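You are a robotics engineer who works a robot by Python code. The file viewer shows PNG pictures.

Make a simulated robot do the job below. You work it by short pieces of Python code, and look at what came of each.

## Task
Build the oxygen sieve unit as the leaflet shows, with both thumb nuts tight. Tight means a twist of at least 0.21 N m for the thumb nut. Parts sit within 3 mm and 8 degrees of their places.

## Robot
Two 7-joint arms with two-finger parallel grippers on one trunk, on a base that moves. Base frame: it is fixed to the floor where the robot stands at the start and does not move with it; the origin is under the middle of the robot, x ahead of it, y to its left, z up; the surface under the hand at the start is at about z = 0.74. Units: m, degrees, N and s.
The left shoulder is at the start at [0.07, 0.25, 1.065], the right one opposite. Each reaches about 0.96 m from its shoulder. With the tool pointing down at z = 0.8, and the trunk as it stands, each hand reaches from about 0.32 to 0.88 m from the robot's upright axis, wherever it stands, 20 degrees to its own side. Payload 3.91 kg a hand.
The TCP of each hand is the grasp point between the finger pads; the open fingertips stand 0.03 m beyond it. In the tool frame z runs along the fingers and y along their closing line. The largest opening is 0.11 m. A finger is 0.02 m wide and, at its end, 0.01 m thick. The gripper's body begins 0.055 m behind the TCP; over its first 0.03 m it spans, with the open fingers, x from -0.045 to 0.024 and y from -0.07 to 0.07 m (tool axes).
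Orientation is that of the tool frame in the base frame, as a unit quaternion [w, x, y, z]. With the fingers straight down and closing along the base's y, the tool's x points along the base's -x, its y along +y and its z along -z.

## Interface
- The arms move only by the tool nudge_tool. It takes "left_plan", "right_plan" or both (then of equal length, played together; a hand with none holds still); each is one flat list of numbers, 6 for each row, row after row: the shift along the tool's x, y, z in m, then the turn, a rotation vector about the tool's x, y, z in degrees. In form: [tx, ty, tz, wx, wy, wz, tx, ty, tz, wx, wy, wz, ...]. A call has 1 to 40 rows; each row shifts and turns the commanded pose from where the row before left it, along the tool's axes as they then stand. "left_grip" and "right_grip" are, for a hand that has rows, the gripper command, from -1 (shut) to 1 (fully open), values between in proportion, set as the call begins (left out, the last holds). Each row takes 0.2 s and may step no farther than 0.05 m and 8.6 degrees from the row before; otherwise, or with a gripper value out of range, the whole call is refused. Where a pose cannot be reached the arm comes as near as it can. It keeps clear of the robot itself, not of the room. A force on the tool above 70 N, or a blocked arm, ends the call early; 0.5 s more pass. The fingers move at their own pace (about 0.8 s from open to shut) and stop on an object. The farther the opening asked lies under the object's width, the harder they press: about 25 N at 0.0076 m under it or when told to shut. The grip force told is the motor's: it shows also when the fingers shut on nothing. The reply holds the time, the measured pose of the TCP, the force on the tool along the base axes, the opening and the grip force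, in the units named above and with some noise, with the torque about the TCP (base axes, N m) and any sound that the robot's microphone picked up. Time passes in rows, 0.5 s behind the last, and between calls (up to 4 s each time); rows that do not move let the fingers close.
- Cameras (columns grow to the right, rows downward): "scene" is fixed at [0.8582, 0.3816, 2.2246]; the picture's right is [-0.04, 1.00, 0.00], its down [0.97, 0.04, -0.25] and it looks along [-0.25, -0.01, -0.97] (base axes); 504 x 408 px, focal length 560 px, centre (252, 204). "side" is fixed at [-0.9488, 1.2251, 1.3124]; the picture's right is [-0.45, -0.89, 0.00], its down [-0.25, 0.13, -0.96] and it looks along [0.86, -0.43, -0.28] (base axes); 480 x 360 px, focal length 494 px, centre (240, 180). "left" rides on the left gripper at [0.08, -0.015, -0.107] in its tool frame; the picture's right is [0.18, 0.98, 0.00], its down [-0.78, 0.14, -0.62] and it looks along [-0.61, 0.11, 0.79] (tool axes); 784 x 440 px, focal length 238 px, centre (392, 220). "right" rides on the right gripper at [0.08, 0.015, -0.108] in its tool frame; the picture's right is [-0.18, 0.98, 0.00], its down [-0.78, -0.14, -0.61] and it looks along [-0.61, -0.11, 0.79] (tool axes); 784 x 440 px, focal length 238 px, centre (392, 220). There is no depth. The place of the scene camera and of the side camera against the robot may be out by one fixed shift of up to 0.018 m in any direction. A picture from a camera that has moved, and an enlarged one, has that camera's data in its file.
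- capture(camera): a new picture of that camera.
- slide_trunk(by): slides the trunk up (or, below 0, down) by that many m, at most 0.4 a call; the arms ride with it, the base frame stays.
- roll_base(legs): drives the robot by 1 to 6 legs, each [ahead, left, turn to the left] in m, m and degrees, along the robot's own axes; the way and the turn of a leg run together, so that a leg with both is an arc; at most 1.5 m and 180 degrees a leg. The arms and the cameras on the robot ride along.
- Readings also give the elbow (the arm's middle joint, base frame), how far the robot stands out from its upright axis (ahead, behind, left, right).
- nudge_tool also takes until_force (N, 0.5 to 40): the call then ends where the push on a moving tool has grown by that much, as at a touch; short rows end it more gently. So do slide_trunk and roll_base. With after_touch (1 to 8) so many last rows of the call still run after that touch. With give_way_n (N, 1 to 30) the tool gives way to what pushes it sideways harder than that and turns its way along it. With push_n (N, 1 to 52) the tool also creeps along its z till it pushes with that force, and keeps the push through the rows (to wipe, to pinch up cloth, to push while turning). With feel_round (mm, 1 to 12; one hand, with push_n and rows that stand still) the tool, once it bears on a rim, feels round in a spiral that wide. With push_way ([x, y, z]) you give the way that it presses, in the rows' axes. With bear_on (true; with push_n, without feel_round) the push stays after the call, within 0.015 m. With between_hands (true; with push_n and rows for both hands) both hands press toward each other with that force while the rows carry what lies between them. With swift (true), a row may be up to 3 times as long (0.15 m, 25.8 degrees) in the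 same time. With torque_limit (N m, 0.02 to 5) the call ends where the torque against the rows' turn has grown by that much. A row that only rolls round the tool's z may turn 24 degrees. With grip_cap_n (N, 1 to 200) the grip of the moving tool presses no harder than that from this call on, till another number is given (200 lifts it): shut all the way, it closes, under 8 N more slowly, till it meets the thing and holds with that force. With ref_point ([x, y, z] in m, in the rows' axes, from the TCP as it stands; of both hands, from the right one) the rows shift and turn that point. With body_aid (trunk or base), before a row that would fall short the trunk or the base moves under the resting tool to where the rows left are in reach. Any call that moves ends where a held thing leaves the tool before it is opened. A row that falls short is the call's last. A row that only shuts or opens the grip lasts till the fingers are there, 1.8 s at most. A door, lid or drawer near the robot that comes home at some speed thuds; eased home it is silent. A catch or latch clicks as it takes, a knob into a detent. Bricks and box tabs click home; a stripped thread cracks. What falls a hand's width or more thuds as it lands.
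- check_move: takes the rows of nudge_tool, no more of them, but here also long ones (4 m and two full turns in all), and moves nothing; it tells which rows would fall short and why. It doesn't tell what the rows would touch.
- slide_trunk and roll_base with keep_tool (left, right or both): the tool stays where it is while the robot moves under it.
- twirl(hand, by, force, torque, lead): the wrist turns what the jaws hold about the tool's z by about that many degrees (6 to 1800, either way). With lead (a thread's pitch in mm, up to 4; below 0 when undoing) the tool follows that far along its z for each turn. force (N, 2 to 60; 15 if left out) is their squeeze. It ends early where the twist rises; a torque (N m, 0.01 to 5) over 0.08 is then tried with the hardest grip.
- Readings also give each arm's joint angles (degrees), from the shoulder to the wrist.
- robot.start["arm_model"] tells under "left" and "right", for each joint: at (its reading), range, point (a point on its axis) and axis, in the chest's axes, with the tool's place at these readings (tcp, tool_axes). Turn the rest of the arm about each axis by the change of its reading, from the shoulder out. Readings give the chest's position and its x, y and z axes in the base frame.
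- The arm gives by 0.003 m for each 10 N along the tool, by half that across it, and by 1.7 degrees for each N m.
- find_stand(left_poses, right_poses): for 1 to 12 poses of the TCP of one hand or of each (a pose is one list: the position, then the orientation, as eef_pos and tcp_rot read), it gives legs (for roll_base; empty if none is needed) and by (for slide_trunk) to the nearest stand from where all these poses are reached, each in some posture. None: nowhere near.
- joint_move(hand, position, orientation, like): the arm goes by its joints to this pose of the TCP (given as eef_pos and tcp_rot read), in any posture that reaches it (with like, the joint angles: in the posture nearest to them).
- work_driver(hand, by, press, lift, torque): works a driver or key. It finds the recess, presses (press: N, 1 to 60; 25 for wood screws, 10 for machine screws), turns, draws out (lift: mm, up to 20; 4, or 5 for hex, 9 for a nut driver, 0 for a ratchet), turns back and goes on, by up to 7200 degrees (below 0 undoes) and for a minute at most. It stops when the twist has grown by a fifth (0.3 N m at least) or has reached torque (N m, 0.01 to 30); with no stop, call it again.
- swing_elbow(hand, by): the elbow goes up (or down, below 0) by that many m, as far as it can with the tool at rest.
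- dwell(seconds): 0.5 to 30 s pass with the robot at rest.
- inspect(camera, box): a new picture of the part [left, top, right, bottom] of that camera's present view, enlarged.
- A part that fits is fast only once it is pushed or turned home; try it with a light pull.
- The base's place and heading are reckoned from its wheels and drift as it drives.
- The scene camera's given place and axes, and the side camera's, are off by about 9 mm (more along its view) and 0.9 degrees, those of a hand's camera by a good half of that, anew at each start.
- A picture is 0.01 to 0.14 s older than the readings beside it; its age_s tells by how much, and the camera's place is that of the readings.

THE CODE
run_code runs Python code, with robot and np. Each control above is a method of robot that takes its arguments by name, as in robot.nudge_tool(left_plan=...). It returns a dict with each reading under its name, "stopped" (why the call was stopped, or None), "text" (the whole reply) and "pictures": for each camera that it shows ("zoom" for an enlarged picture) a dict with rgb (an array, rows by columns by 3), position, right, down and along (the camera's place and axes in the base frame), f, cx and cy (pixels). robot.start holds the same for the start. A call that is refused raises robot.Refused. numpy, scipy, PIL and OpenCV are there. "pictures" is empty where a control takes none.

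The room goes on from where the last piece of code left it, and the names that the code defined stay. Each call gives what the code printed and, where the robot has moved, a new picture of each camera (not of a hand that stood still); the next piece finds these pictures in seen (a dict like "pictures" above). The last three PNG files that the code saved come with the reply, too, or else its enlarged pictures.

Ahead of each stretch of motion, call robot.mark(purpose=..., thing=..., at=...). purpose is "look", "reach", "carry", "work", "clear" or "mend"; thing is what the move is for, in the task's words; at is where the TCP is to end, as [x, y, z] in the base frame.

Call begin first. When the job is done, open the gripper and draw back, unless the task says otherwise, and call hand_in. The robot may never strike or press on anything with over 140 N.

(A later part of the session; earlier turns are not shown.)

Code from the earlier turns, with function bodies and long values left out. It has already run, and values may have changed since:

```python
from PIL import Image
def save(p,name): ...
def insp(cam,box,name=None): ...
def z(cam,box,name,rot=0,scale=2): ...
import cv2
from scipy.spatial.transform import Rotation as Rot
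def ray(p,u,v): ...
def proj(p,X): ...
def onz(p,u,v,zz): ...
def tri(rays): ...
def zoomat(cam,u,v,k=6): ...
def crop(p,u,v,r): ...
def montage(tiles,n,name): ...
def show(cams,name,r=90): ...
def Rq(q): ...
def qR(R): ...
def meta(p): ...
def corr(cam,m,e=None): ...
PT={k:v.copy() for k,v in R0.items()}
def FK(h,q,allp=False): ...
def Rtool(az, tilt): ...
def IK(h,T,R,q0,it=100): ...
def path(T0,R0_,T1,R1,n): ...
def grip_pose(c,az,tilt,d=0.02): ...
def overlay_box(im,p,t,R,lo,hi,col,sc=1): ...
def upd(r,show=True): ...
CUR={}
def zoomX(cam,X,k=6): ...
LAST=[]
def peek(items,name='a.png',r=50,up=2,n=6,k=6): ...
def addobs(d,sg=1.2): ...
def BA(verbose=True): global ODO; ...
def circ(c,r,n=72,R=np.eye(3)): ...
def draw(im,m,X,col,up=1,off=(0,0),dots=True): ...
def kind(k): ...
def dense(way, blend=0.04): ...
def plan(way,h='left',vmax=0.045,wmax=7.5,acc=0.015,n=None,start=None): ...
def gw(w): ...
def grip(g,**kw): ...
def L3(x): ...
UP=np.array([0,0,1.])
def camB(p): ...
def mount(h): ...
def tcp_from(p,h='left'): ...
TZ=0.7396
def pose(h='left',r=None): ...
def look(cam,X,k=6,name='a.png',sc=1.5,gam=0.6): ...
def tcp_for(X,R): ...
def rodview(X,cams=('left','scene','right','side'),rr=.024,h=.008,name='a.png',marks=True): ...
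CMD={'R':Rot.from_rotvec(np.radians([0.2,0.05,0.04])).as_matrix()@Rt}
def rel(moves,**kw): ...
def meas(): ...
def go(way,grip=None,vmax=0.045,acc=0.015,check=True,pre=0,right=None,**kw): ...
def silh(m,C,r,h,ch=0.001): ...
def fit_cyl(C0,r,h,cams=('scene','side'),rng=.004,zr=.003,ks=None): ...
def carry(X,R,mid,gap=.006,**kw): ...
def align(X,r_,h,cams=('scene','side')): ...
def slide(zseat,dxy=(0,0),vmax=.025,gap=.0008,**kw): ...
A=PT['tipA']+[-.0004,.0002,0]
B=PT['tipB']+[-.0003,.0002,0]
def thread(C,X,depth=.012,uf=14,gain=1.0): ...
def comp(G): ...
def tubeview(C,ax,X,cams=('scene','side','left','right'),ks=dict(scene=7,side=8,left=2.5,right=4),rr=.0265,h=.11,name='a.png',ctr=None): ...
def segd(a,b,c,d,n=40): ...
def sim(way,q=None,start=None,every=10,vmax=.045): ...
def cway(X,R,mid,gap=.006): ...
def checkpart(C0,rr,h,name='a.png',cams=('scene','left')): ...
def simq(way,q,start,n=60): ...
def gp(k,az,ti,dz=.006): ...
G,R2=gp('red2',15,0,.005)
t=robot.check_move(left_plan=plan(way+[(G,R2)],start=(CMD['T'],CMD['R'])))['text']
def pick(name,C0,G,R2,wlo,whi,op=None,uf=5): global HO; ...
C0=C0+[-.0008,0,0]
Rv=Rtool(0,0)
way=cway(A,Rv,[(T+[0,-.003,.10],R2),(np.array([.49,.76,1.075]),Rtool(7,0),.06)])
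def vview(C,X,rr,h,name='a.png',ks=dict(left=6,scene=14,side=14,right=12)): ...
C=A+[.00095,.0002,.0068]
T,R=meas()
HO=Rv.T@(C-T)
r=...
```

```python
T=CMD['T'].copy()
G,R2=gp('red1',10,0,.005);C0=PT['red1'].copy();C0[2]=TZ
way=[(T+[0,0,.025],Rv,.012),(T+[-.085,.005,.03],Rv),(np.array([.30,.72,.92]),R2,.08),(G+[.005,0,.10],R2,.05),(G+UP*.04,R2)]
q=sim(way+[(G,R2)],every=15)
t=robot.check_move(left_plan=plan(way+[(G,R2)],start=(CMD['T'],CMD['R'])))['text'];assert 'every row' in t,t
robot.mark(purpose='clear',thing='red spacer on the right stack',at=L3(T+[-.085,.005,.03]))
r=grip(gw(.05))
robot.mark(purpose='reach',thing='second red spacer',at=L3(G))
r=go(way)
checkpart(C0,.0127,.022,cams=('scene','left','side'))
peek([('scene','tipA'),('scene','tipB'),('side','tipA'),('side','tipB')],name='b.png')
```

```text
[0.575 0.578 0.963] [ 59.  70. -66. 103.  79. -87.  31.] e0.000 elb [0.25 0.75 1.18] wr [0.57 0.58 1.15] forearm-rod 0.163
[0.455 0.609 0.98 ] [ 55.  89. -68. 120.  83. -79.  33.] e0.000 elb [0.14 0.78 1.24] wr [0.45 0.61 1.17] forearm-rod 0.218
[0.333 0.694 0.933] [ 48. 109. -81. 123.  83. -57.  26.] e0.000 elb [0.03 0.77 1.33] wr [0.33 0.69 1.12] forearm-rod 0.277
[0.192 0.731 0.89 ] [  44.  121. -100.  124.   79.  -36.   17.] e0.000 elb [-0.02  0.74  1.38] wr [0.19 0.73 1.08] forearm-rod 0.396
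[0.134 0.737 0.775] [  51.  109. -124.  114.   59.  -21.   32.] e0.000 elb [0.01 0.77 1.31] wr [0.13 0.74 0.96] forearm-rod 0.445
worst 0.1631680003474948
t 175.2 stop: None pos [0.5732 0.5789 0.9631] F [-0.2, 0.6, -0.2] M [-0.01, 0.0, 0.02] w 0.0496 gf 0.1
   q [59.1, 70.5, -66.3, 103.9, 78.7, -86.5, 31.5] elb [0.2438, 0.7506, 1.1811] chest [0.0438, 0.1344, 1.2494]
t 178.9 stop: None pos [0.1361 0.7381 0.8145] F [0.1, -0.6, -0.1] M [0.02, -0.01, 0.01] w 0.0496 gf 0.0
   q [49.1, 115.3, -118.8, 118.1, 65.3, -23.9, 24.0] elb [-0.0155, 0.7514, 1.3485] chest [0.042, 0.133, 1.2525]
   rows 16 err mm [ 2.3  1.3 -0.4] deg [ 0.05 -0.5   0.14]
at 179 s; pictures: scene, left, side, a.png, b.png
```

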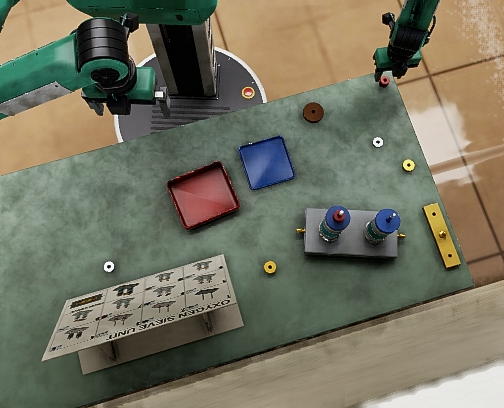

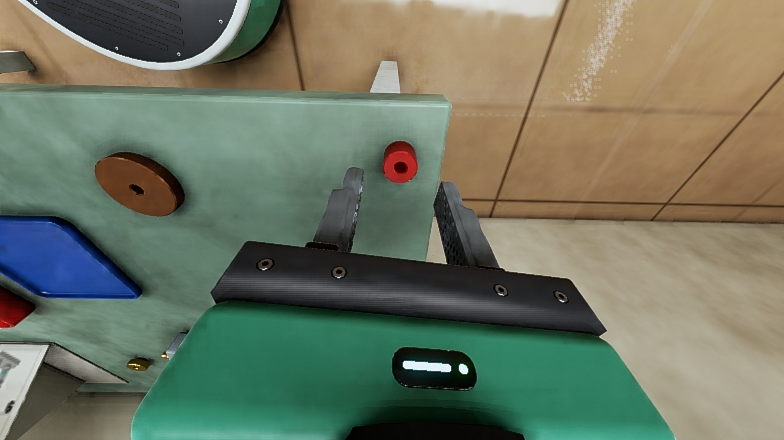

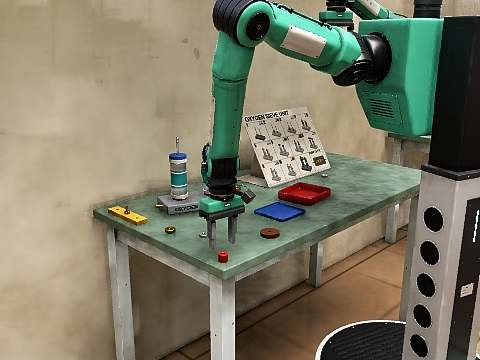

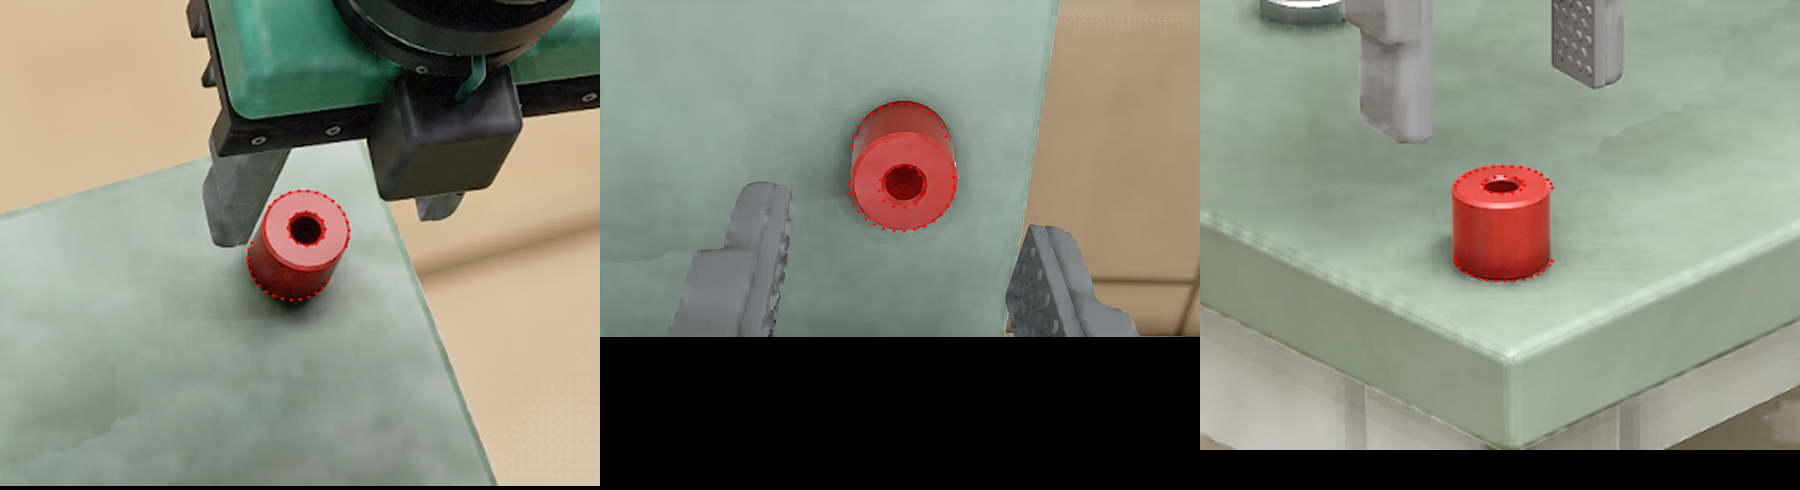

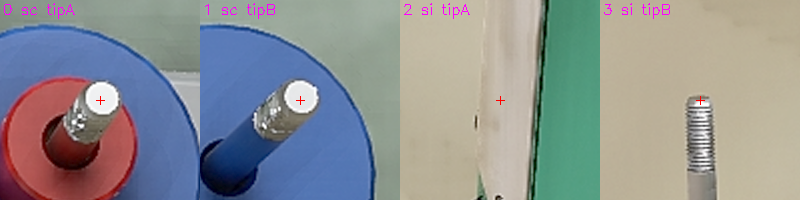

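```python
pick('second red spacer',C0,G,R2,.021,.028,uf=None)
T=CMD['T'].copy()
way=cway(B,Rv,[(T+[.005,0,.07],R2),(np.array([.33,.72,.94]),Rtool(5,0),.08),(np.array([.50,.70,1.075]),Rv,.06)])
q=sim(way,every=20)
robot.mark(purpose='carry',thing='second red spacer onto the left rod',at=L3(tcp_for(PT['footB']+UP*.153,Rv)))
r=go(way)
T,R=meas();C=T+R@HO;print(C-B)
vview(C,B,.0127,.022)
```

```text
t 180.2 stop: None pos [0.1314 0.7356 0.7732] F [-0.7, -0.9, -0.5] M [0.01, 0.04, 0.03] w 0.0496 gf 0.1
   q [53.2, 109.6, -126.7, 113.8, 57.0, -20.7, 32.7] elb [0.0053, 0.7642, 1.3116] chest [0.042, 0.1331, 1.2525]
   rows 5 err mm [-1.   0.3 -1.7] deg [ 0.05 -0.42  0.13]
t 180.8 stop: None pos [0.1319 0.7355 0.7734] F [-0.4, 0.4, 0.7] M [0.02, 0.01, 0.0] w 0.0241 gf 25.0
   q [53.0, 109.6, -126.5, 113.8, 57.4, -20.7, 32.4] elb [0.0083, 0.7654, 1.3135] chest [0.042, 0.1331, 1.2525]
HO [-0.0024  0.0004  0.0343]
[0.132 0.736 0.774] [  52.  109. -126.  113.   59.  -21.   31.] e0.000 elb [0.01 0.76 1.31] wr [0.13 0.74 0.96] forearm-rod 0.446
[0.26  0.726 0.905] [ 48. 115. -93. 122.  82. -46.  17.] e0.000 elb [-0.01  0.75  1.35] wr [0.26 0.73 1.1 ] forearm-rod 0.335
[0.431 0.708 1.02 ] [ 56.  99. -67. 113.  91. -78.  16.] e0.000 elb [0.07 0.78 1.28] wr [0.43 0.71 1.21] forearm-rod 0.264
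[0.574 0.694 1.03 ] [ 62.  76. -60.  92.  84. -92.  14.] e0.000 elb [0.21 0.77 1.21] wr [0.57 0.69 1.22] forearm-rod 0.230
worst 0.2302852851105381
t 184.8 stop: None pos [0.5714 0.6949 1.0308] F [-0.1, 0.1, -0.2] M [0.03, 0.01, -0.03] w 0.0241 gf 25.6
   q [59.7, 77.3, -57.8, 94.4, 83.4, -92.7, 15.3] elb [0.2049, 0.7688, 1.2075] chest [0.0457, 0.1332, 1.2497]
   rows 17 err mm [-1.9  0.9  0.5] deg [ 0.24 -0.23  0.36]
[-0.0018  0.0011  0.0065]
at 185 s; pictures: scene, left, side, a.png
```

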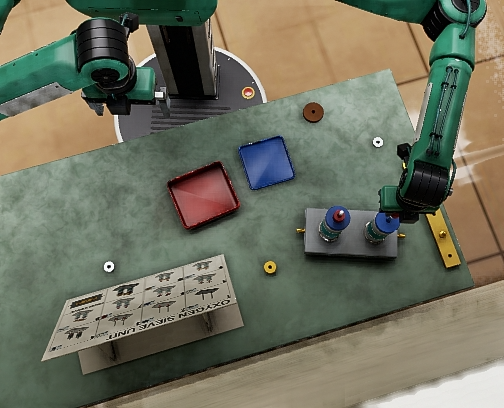

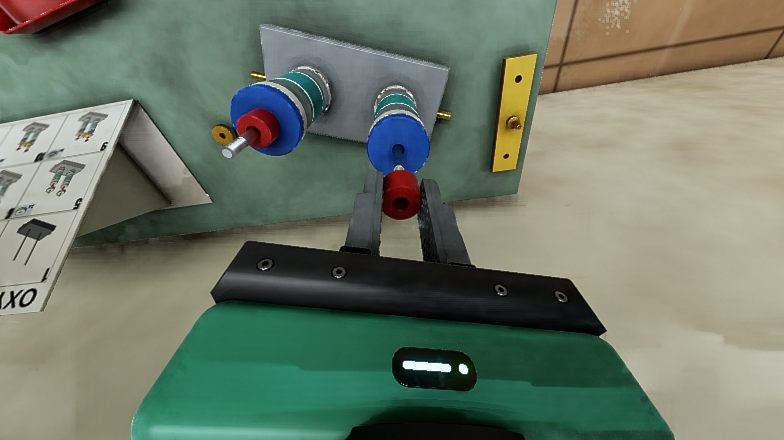

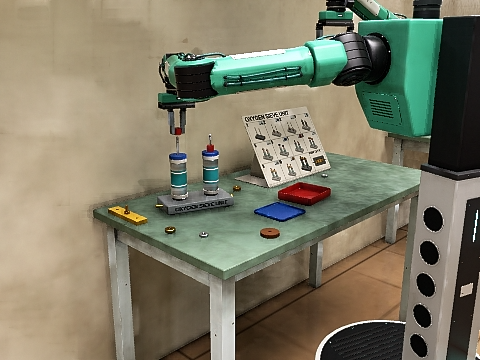

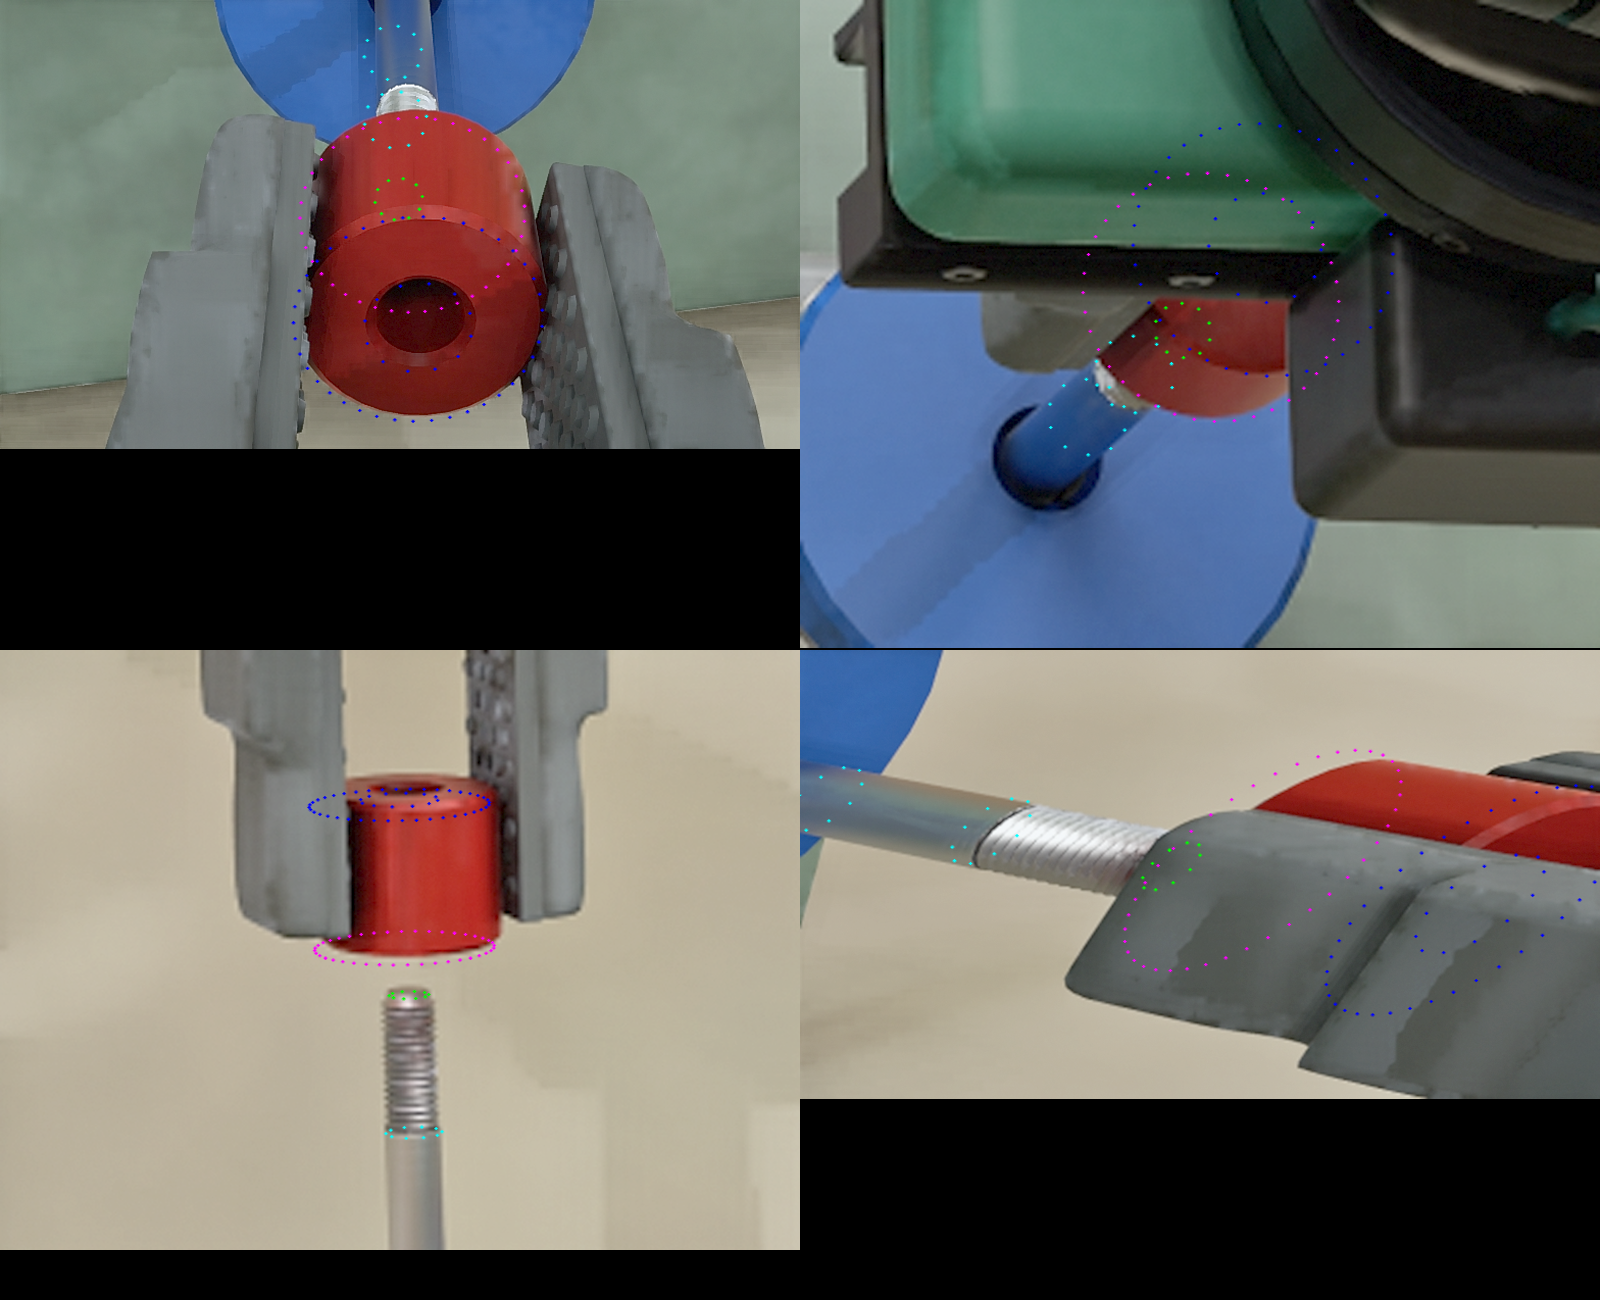

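```python
C=B+[-.0020,.0004,.0077]
T,R=meas();HO=Rv.T@(C-T);print(HO)
r=thread(C,B,depth=.016,gain=.95)
if not r['stopped'] and np.linalg.norm(r['left_contact_force'])<7:
    r=slide(0.9285,vmax=.02)
    look('side',PT['footB']+UP*.17,10,'a.png');
    z('scene',[410,195,480,275],'b.png')
```

```text
[-0.0023 -0.0005  0.0331]
t 186.2 stop: None pos [0.5755 0.6945 1.0058] F [0.0, -0.7, -0.3] M [-0.02, 0.04, 0.02] w 0.0241 gf 25.2
   q [57.5, 76.7, -58.6, 93.6, 82.5, -89.8, 15.2] elb [0.2048, 0.7687, 1.1997] chest [0.0456, 0.1334, 1.2497]
   held bottom - tip [  1.2  -0.5 -17.7]
t 187.6 stop: None pos [0.5733 0.6949 0.9636] F [-1.0, -1.2, -0.9] M [0.02, 0.02, 0.03] w 0.0241 gf 25.0
   q [53.7, 75.8, -59.9, 92.4, 81.0, -84.8, 15.0] elb [0.2088, 0.7673, 1.1887] chest [0.0455, 0.1333, 1.2497]
   rows 5 err mm [-1.5  0.8  0.2] deg [ 0.23 -0.29  0.35]
   held bottom [0.5764 0.6947 0.9309]
at 188 s; pictures: scene, left, side, a.png, b.png
```

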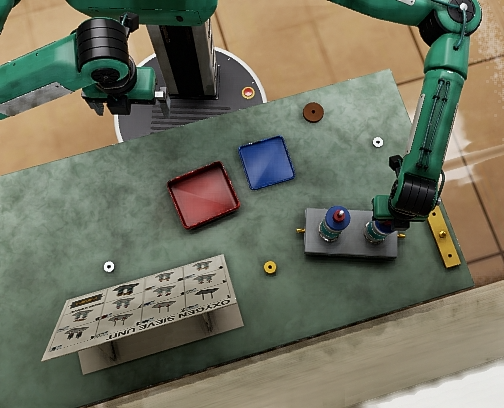

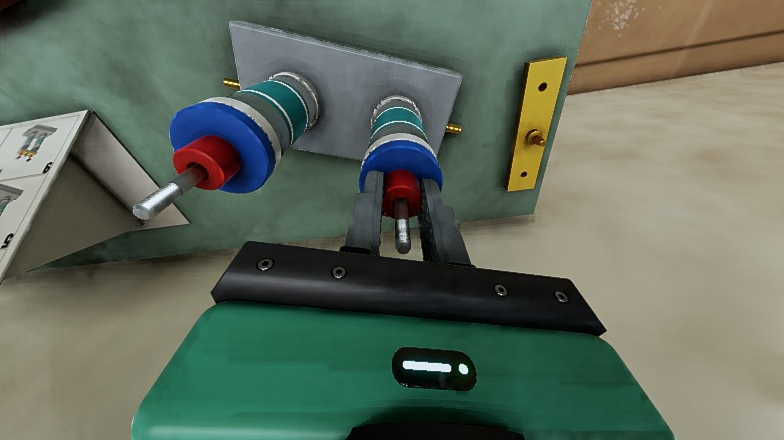

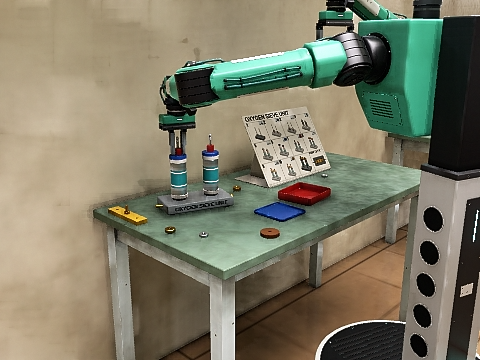

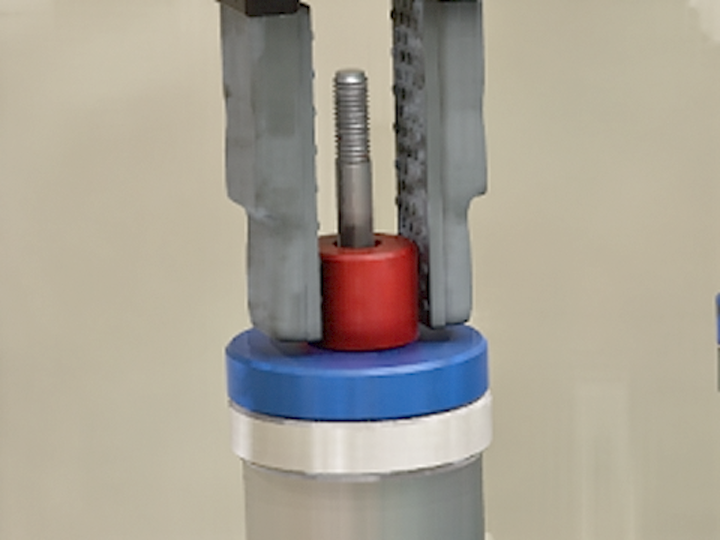

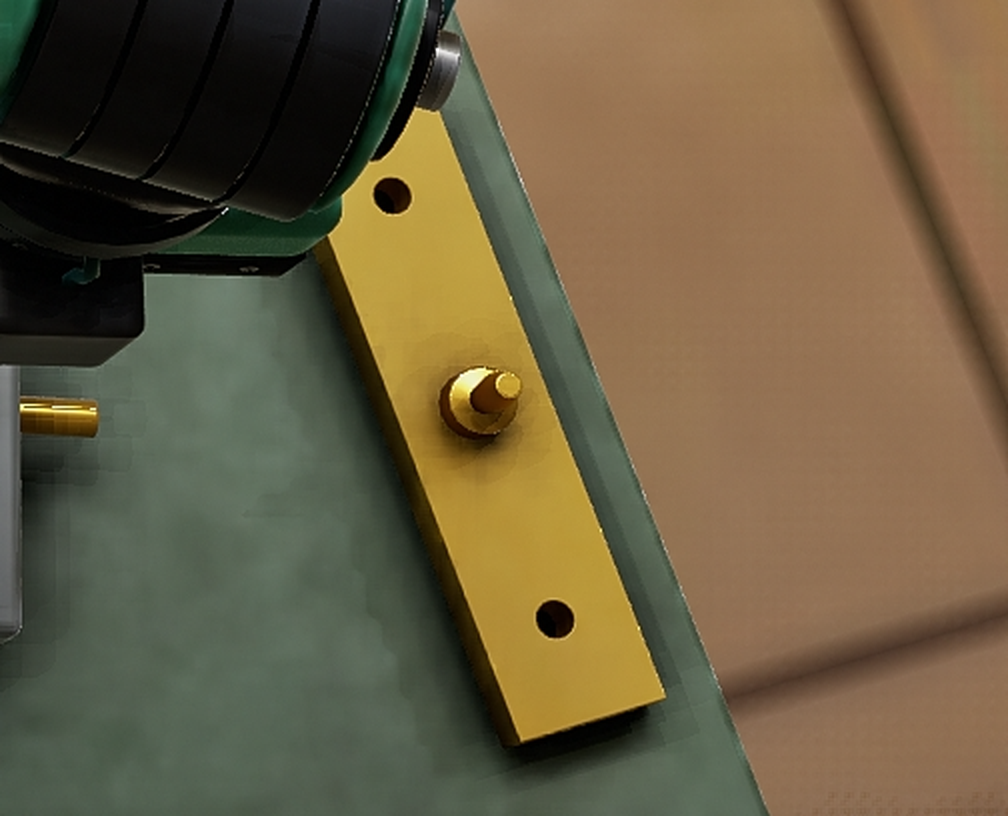

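```python
T=CMD['T'].copy()
d=PT['br2']-PT['br1'];azb=np.degrees(np.arctan2(d[1],d[0]));print(azb,np.linalg.norm(d),np.linalg.norm(B-A))
C0=(PT['br1']+PT['br2'])/2;C0[2]=TZ
R2=Rtool(azb,0);G=C0+UP*(.0025+.03)
way=[(T+[0,0,.09],Rv,.025),(G+[0,-.03,.24],Rtool(14,0),.07),(G+UP*.13,R2),(G+UP*.045,R2)]
q=sim(way+[(G,R2)],every=15)
t=robot.check_move(left_plan=plan(way+[(G,R2)],start=(CMD['T'],CMD['R'])))['text'];assert 'every row' in t,t
robot.mark(purpose='clear',thing='red spacer on the left stack',at=L3(T+[0,0,.09]))
r=grip(gw(.066))
robot.mark(purpose='reach',thing='yellow bridge',at=L3(G))
r=go(way)
peek([('left','br1'),('left','br2'),('scene','br1'),('scene','br2'),('scene','tipA'),('scene','tipB')],r=70)
```

```text
18.563252736112105 0.11593413158539662 0.11623449376882294
[0.575 0.694 0.964] [ 54.  75. -60.  91.  81. -85.  14.] e0.000 elb [0.21 0.76 1.19] wr [0.57 0.69 1.15] forearm-rod 0.164
[0.574 0.726 1.045] [ 60.  78. -56.  89.  84. -94.  13.] e0.000 elb [0.21 0.77 1.21] wr [0.57 0.73 1.24] forearm-rod 0.247
[0.571 0.837 1.001] [ 58.  77. -57.  71.  83. -89.   6.] e0.000 elb [0.21 0.77 1.2 ] wr [0.57 0.84 1.19] forearm-rod 0.246
[0.57  0.876 0.895] [ 51.  72. -60.  58.  84. -77.   2.] e0.000 elb [0.23 0.76 1.17] wr [0.57 0.88 1.09] forearm-rod 0.203
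[0.57  0.878 0.772] [ 45.  61. -61.  41.  85. -67.  -5.] e0.000 elb [0.27 0.72 1.11] wr [0.57 0.88 0.96] forearm-rod 0.166
worst 0.16370506297835016
t 188.5 stop: None pos [0.5737 0.6949 0.964 ] F [-0.5, -0.5, 0.3] M [0.01, 0.0, 0.02] w 0.066 gf 0.1
   q [53.7, 75.8, -59.8, 92.3, 81.2, -84.8, 14.5] elb [0.2088, 0.7673, 1.1887] chest [0.0455, 0.1333, 1.2497]
t 191.6 stop: None pos [0.5706 0.8783 0.8192] F [0.3, 0.5, 0.3] M [-0.02, 0.0, 0.01] w 0.066 gf 0.0
   q [47.0, 66.7, -62.3, 50.8, 85.7, -69.6, -0.8] elb [0.245, 0.742, 1.1409] chest [0.0457, 0.1337, 1.2498]
   rows 13 err mm [0.7 0.1 2.1] deg [ 0.06 -0.52 -0.04]
at 192 s; pictures: scene, left, side, a.png
```

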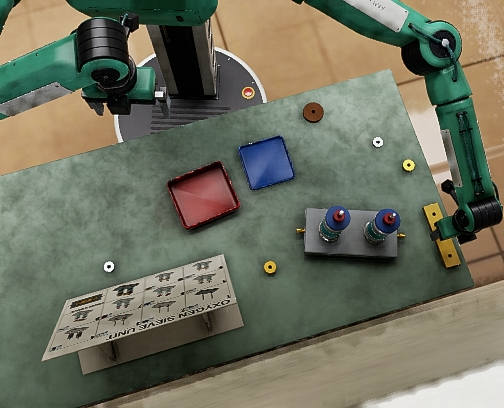

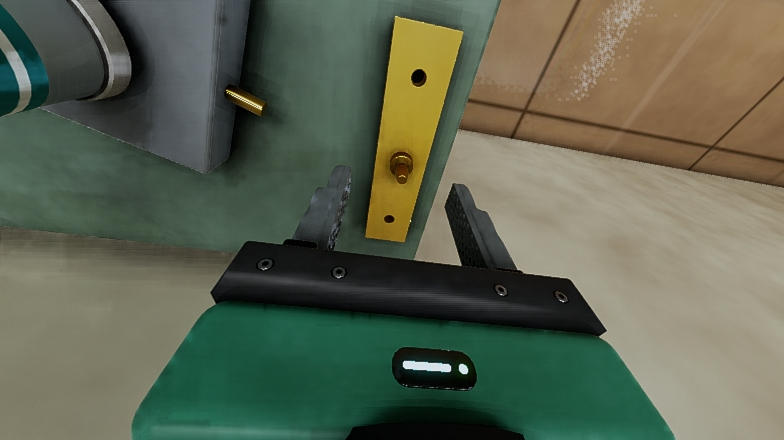

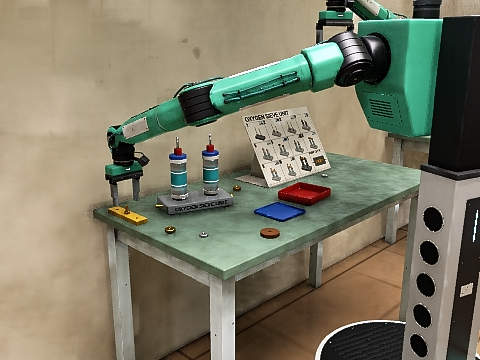

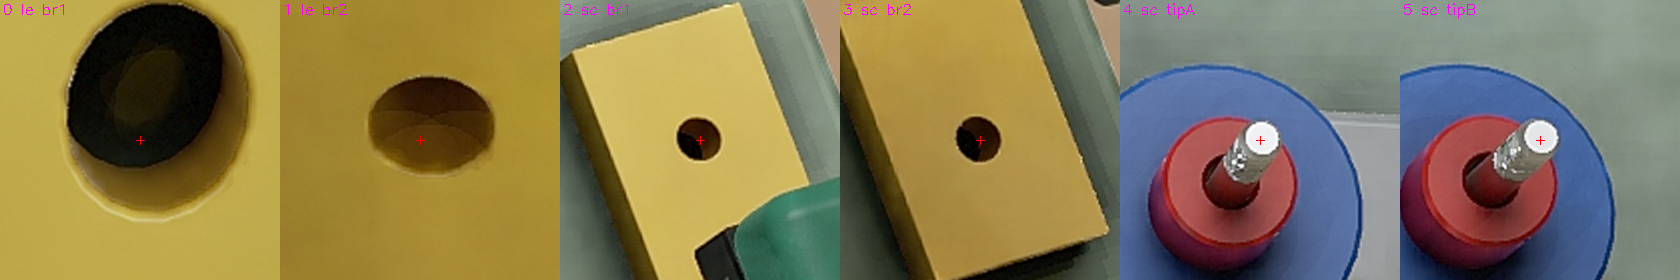

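```python
ub=np.array([np.cos(np.radians(azb)),np.sin(np.radians(azb)),0]);vb=np.array([-ub[1],ub[0],0])
C0=C0-ub*.001+vb*.0005
pick('yellow bridge',C0,C0+UP*.0325,R2,.034,.046,uf=None)
T=CMD['T'].copy()
azr=np.degrees(np.arctan2(*(B-A)[[1,0]]));Rb=Rtool(azr,0);M=(A+B)/2
way=cway(M,Rb,[(T+[0,0,.12],R2),(np.array([.57,.83,1.075]),Rtool(45,0),.06)],gap=.008)
q=sim(way,every=10)
robot.mark(purpose='carry',thing='yellow bridge onto both rods',at=L3(tcp_for(M-UP*.039,Rb)))
r=go(way)
T,R=meas();C=T+R@HO;print(C-M)
hA=C+R[:,0]*.058+UP*.014;hB=C-R[:,0]*.058+UP*.014
peek([(c,x) for c in('left','scene','right') for x in(hA,hB)],r=110,up=2,n=3)
```

```text
t 193.1 stop: None pos [0.5681 0.8768 0.7703] F [0.1, 0.1, 1.3] M [0.04, 0.0, 0.01] w 0.066 gf 0.0
   q [44.3, 62.1, -61.7, 43.9, 85.9, -65.8, -4.2] elb [0.2601, 0.7247, 1.1145] chest [0.0458, 0.1334, 1.2498]
   rows 5 err mm [-0.2 -0.7 -0.2] deg [ 0.08 -0.64 -0.12]
t 193.6 stop: None pos [0.5679 0.8771 0.7703] F [-0.5, -0.2, 0.0] M [0.06, -0.04, -0.03] w 0.0396 gf 25.2
   q [44.4, 62.1, -61.7, 43.7, 85.8, -66.0, -4.3] elb [0.2586, 0.7261, 1.1139] chest [0.0457, 0.1336, 1.2497]
HO [-0.0009  0.0002  0.0306]
[0.568 0.878 0.77 ] [ 45.  61. -62.  42.  86. -67.  -5.] e0.000 elb [0.27 0.72 1.11] wr [0.57 0.88 0.96] forearm-rod 0.167
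[0.568 0.878 0.862] [ 49.  70. -61.  55.  85. -74.   1.] e0.000 elb [0.24 0.75 1.15] wr [0.57 0.88 1.05] forearm-rod 0.190
[0.569 0.862 0.952] [ 54.  75. -59.  65.  84. -83.  15.] e0.000 elb [0.21 0.76 1.19] wr [0.57 0.86 1.14] forearm-rod 0.226
[0.57  0.837 1.038] [ 61.  78. -56.  72.  83. -93.  33.] e0.000 elb [0.21 0.77 1.21] wr [0.57 0.84 1.23] forearm-rod 0.276
[0.571 0.774 1.075] [ 63.  78. -55.  83.  84. -98.  60.] e0.000 elb [0.2  0.77 1.22] wr [0.57 0.77 1.26] forearm-rod 0.284
[0.574 0.682 1.074] [ 63.  76. -55.  95.  84. -99.  95.] e0.000 elb [0.22 0.77 1.21] wr [0.57 0.68 1.26] forearm-rod 0.271
[0.575 0.635 1.029] [ 59.  74. -57.  99.  82. -94. 112.] e0.000 elb [0.23 0.76 1.19] wr [0.57 0.64 1.22] forearm-rod 0.234
worst 0.1672310208203539
t 197.5 stop: None pos [0.5748 0.6347 1.0284] F [1.2, -0.6, -2.8] M [0.02, 0.0, -0.03] w 0.0396 gf 25.0
   q [60.5, 74.2, -58.3, 100.3, 82.8, -94.2, 112.3] elb [0.223, 0.7599, 1.195] chest [0.0444, 0.1337, 1.247]
   rows 17 err mm [-0.7 -0.2 -0.3] deg [ 0.02  0.02 -0.09]
[-0.0007 -0.0002  0.0077]
at 197 s; pictures: scene, left, side, a.png
```

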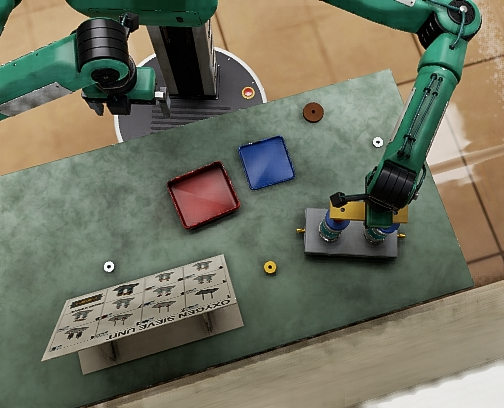

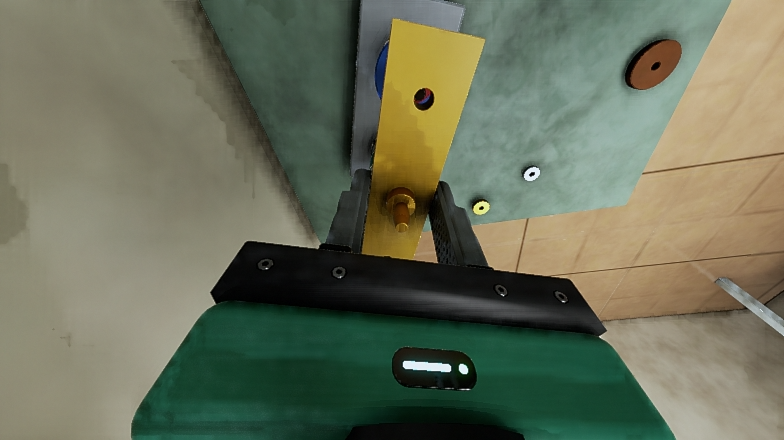

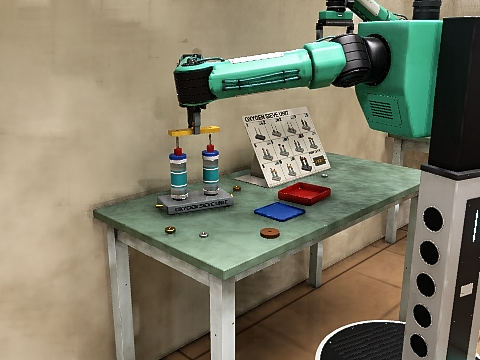

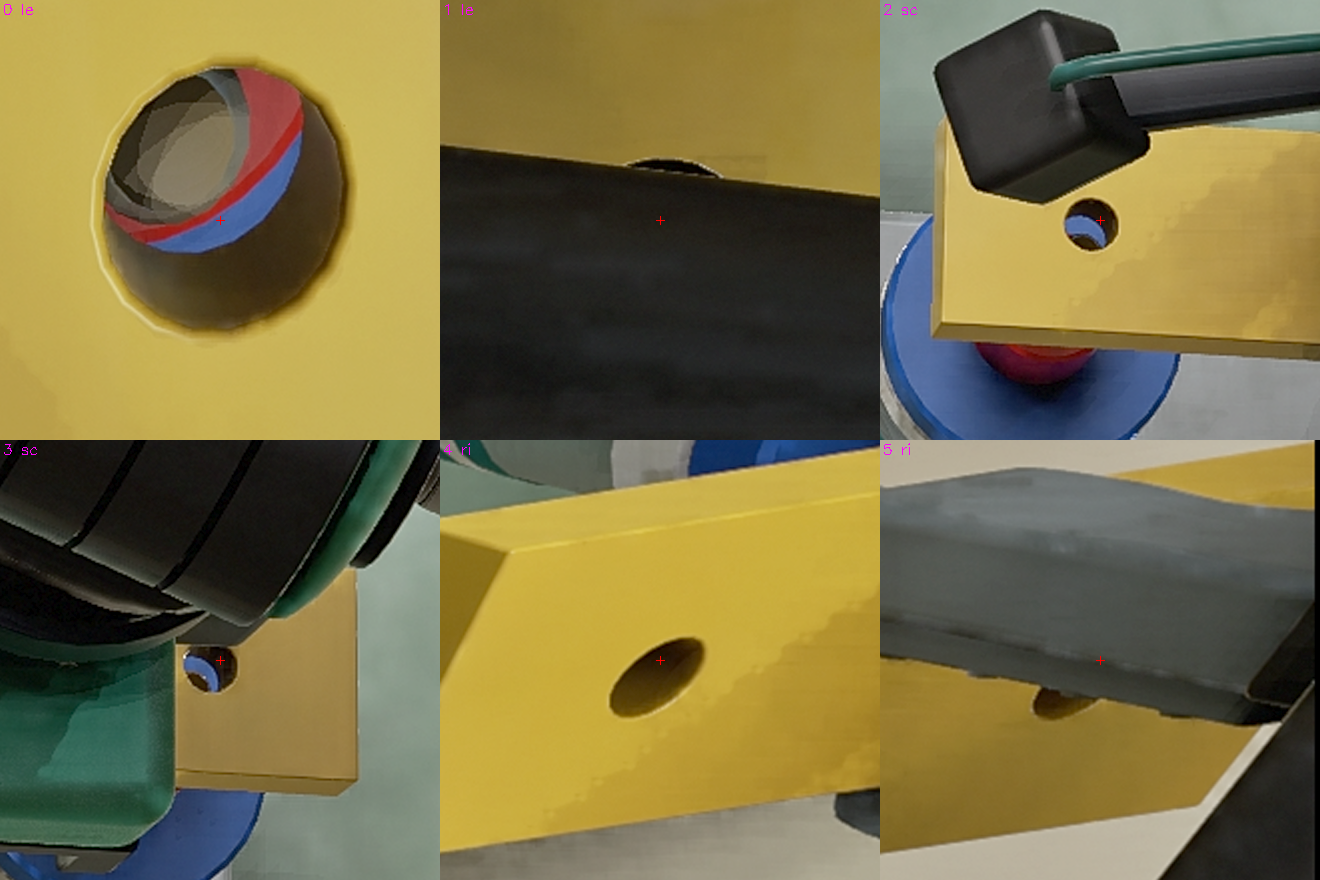

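```python
def px2(i,a,b):
    cam,m,u,v,key,up=LAST[i];return ray(corr(cam,m),u+a/up,v+b/up)
rA=px2(2,-8.5,4);rB=px2(3,-9,7);rAl=px2(0,5,-21);rAr=px2(4,-3,17)
print('hA,hB kin',hA,hB)
print('tri A',tri([rA,rAr]))
def at(rr,zz): return rr[0]+rr[1]*(zz-rr[0][2])/rr[1][2]
for zz in(1.010,1.011,1.012): print(zz,(at(rA,zz)-A)*1000,(at(rB,zz)-B)*1000,(at(rAl,zz)-A)*1000)
im,m=look('side',M+UP*.005,6,None,sc=3)
c=(at(rA,hA[2])+at(rB,hB[2]))/2;u=at(rB,hB[2])-at(rA,hA[2]);u/=np.linalg.norm(u);v=np.cross(UP,u)
for a in(-.087,.087):
  for b in(-.02,.02):
    for h in(0,-.014): draw(im,m,np.array([c+u*a+v*b+UP*h]),(255,0,0),3)
for X in(A,B): draw(im,m,circ(X,.0028,10),(0,255,0),3)
Image.fromarray(im).save('a.png')
```

```text
hA,hB kin [0.5732 0.5781 1.0117] [0.5757 0.6941 1.0118]
tri A (array([0.5744, 0.5763, 1.0139]), [np.float64(0.00012897857525052882), np.float64(0.00012897857525059997)])
1.01 [-0.4244 -1.3193 19.9956] [ 0.3088 -1.5014 19.9505] [-1.0938 -0.503  19.9956]
1.011 [-0.1802 -1.4772 20.9956] [ 0.5504 -1.7564 20.9505] [-0.9425 -0.6878 20.9956]
1.012 [ 0.064  -1.6352 21.9956] [ 0.792  -2.0114 21.9505] [-0.7911 -0.8726 21.9956]
at 197 s; pictures: a.png
```

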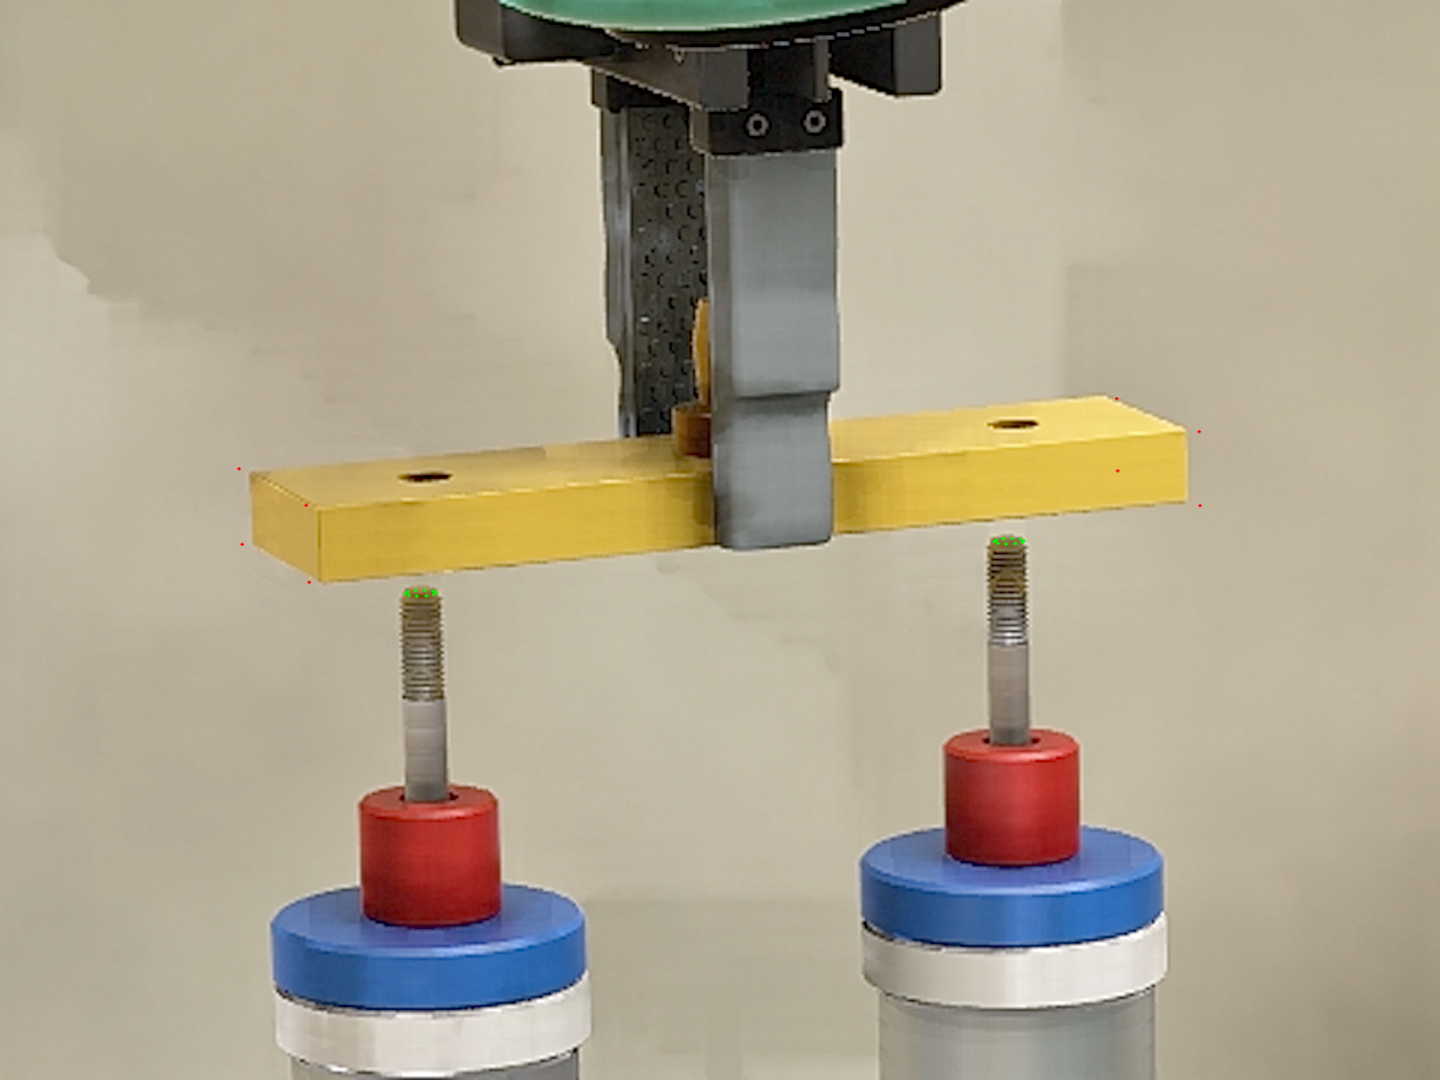

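```python
T,R=meas();C=M+[.0003,-.0016,.0075];HO=Rb.T@(C-T);print(HO)
T=CMD['T'].copy();Rb2=Rtool(azr+.3,0)
p1=T+[-.0003,.0016,-.004];p2=p1+[0,0,-.0035-.016]
rows=list(Rb.T@(p1-T))+list(np.degrees(Rot.from_matrix(Rb.T@Rb2).as_rotvec()))+list(Rb2.T@(p2-p1))+[0,0,0]
r=upd(robot.nudge_tool(left_plan=[round(float(x),6) for x in rows],until_force=14))
CMD['T']=p2.copy();CMD['R']=Rb2
Tm,Rm=meas();print((Tm+Rm@HO-M)*1000)
if r['stopped']: CMD['T'][2]=Tm[2]
elif np.linalg.norm(r['left_contact_force'])<9:
    r=slide(0.9505,vmax=.015,gap=.0003)
look('side',M-UP*.025,6,'a.png',sc=2);
```

```text
[ 0.0005 -0.001   0.0308]
t 198.8 stop: None pos [0.5735 0.6373 1.0052] F [-0.5, 0.0, -2.4] M [-0.02, 0.01, 0.03] w 0.0396 gf 25.2
   q [58.2, 74.4, -59.0, 100.1, 81.7, -91.0, 112.4] elb [0.2186, 0.7628, 1.1921] chest [0.0444, 0.1338, 1.247]
[ -0.6973   1.0438 -14.8569]
t 199.9 stop: None pos [0.5745 0.6368 0.9817] F [-0.8, 1.7, 2.2] M [0.34, 0.0, 0.04] w 0.0393 gf 25.3
   q [56.2, 73.9, -59.8, 99.7, 80.0, -88.6, 112.6] elb [0.222, 0.7629, 1.1867] chest [0.0435, 0.1347, 1.2489]
   rows 4 err mm [-0.5 -0.   1.3] deg [ 0.59 -0.44  0.05]
   held bottom [0.5755 0.6367 0.9512]
at 200 s; pictures: scene, left, side, a.png
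```

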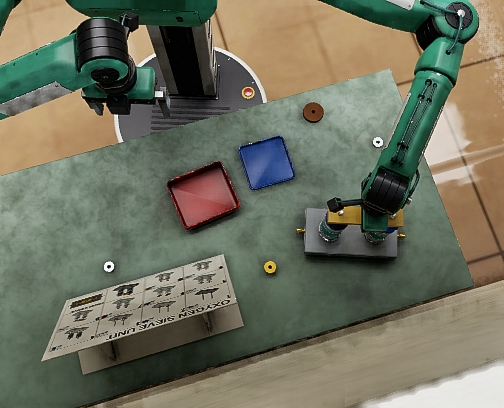

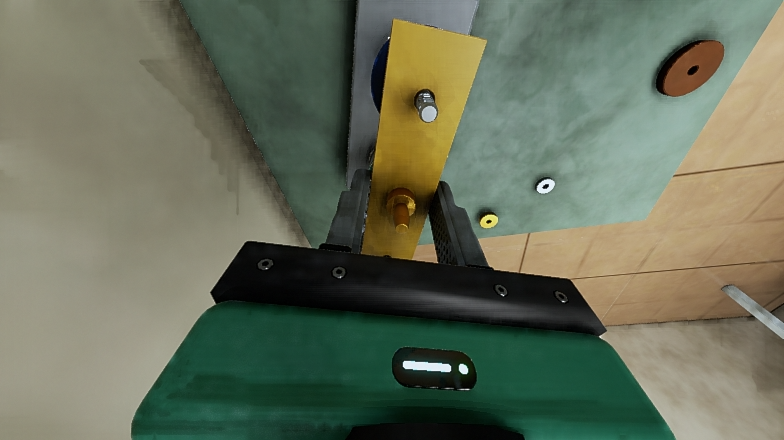

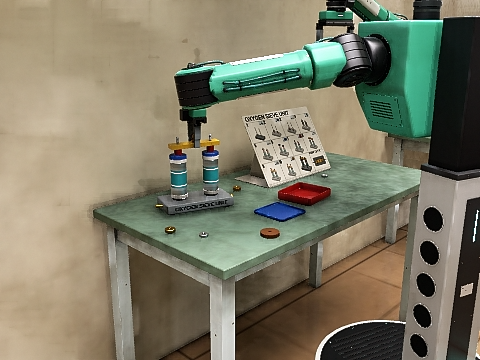

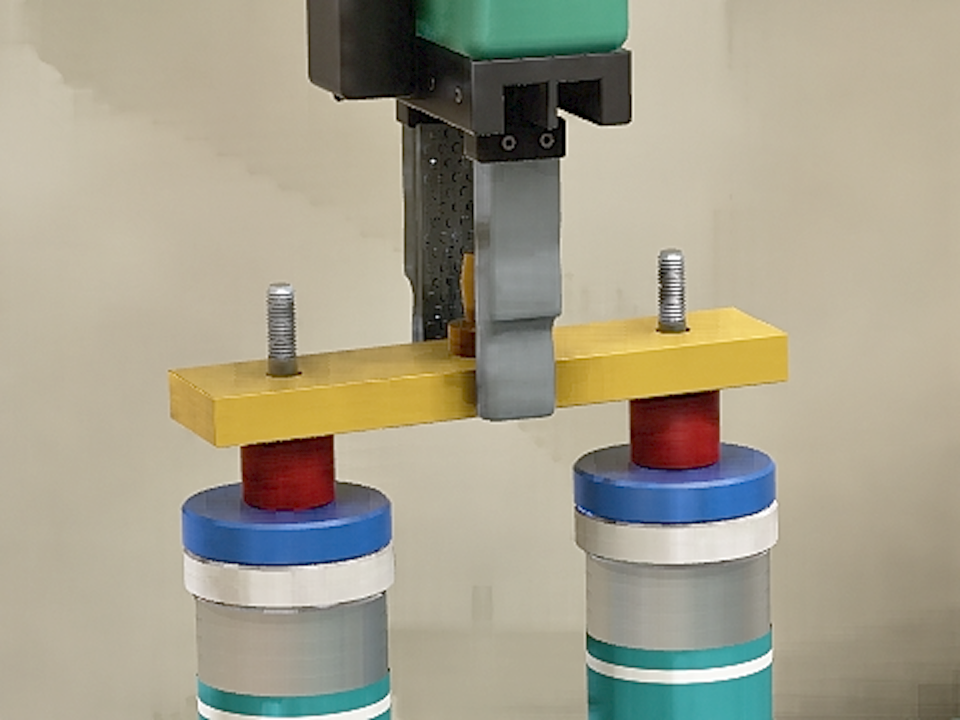

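```python
T=CMD['T'].copy()
G,R2=gp('wash1',20,0,.0015);C0=PT['wash1'].copy();C0[2]=TZ
way=[(T+[0,0,.08],Rb2,.025),(np.array([.46,.665,1.04]),Rtool(62,0),.06),(G+[.005,0,.12],R2,.06),(G+UP*.035,R2)]
q=sim(way+[(G,R2)],every=15)
t=robot.check_move(left_plan=plan(way+[(G,R2)],start=(CMD['T'],CMD['R'])))['text'];assert 'every row' in t,t
robot.mark(purpose='clear',thing='yellow bridge',at=L3(T+[0,0,.08]))
r=grip(gw(.056))
robot.mark(purpose='reach',thing='washer',at=L3(G))
r=go(way)
checkpart(C0,.014,.008,cams=('scene','left','side'))
peek([('scene','tipA'),('scene','tipB'),('side','tipA'),('side','tipB')],name='b.png')
```

```text
[0.575 0.637 0.981] [ 56.  73. -60.  98.  80. -89. 112.] e0.000 elb [0.23 0.76 1.18] wr [0.57 0.64 1.17] forearm-rod 0.190
[0.524 0.649 1.052] [ 59.  82. -57. 107.  87. -93. 100.] e0.000 elb [0.18 0.78 1.22] wr [0.52 0.65 1.24] forearm-rod 0.261
[0.416 0.681 0.994] [ 51. 100. -66. 118.  89. -74.  68.] e0.000 elb [0.07 0.78 1.29] wr [0.42 0.68 1.18] forearm-rod 0.252
[0.33  0.712 0.894] [ 43. 106. -82. 118.  82. -51.  39.] e0.000 elb [0.05 0.77 1.32] wr [0.33 0.71 1.08] forearm-rod 0.264
[0.314 0.716 0.771] [ 38.  94. -92. 108.  72. -38.  42.] e0.000 elb [0.1  0.78 1.26] wr [0.31 0.72 0.96] forearm-rod 0.263
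worst 0.1895820007703307
t 200.9 stop: None pos [0.5737 0.636  0.9837] F [0.1, -0.2, -0.7] M [-0.04, -0.01, 0.01] w 0.0559 gf 0.0
   q [56.3, 73.8, -59.8, 99.6, 80.1, -88.9, 112.6] elb [0.2244, 0.7612, 1.1857] chest [0.0438, 0.1348, 1.2488]
t 204.5 stop: None pos [0.3132 0.717  0.8025] F [0.0, 0.3, 0.5] M [-0.02, -0.01, -0.01] w 0.0559 gf 0.1
   q [37.3, 98.7, -89.1, 111.9, 73.8, -39.7, 40.7] elb [0.085, 0.7782, 1.2835] chest [0.0435, 0.1346, 1.2486]
   rows 16 err mm [-1.   0.6 -3. ] deg [-0.14 -0.28 -0.19]
at 205 s; pictures: scene, left, side, a.png, b.png
```

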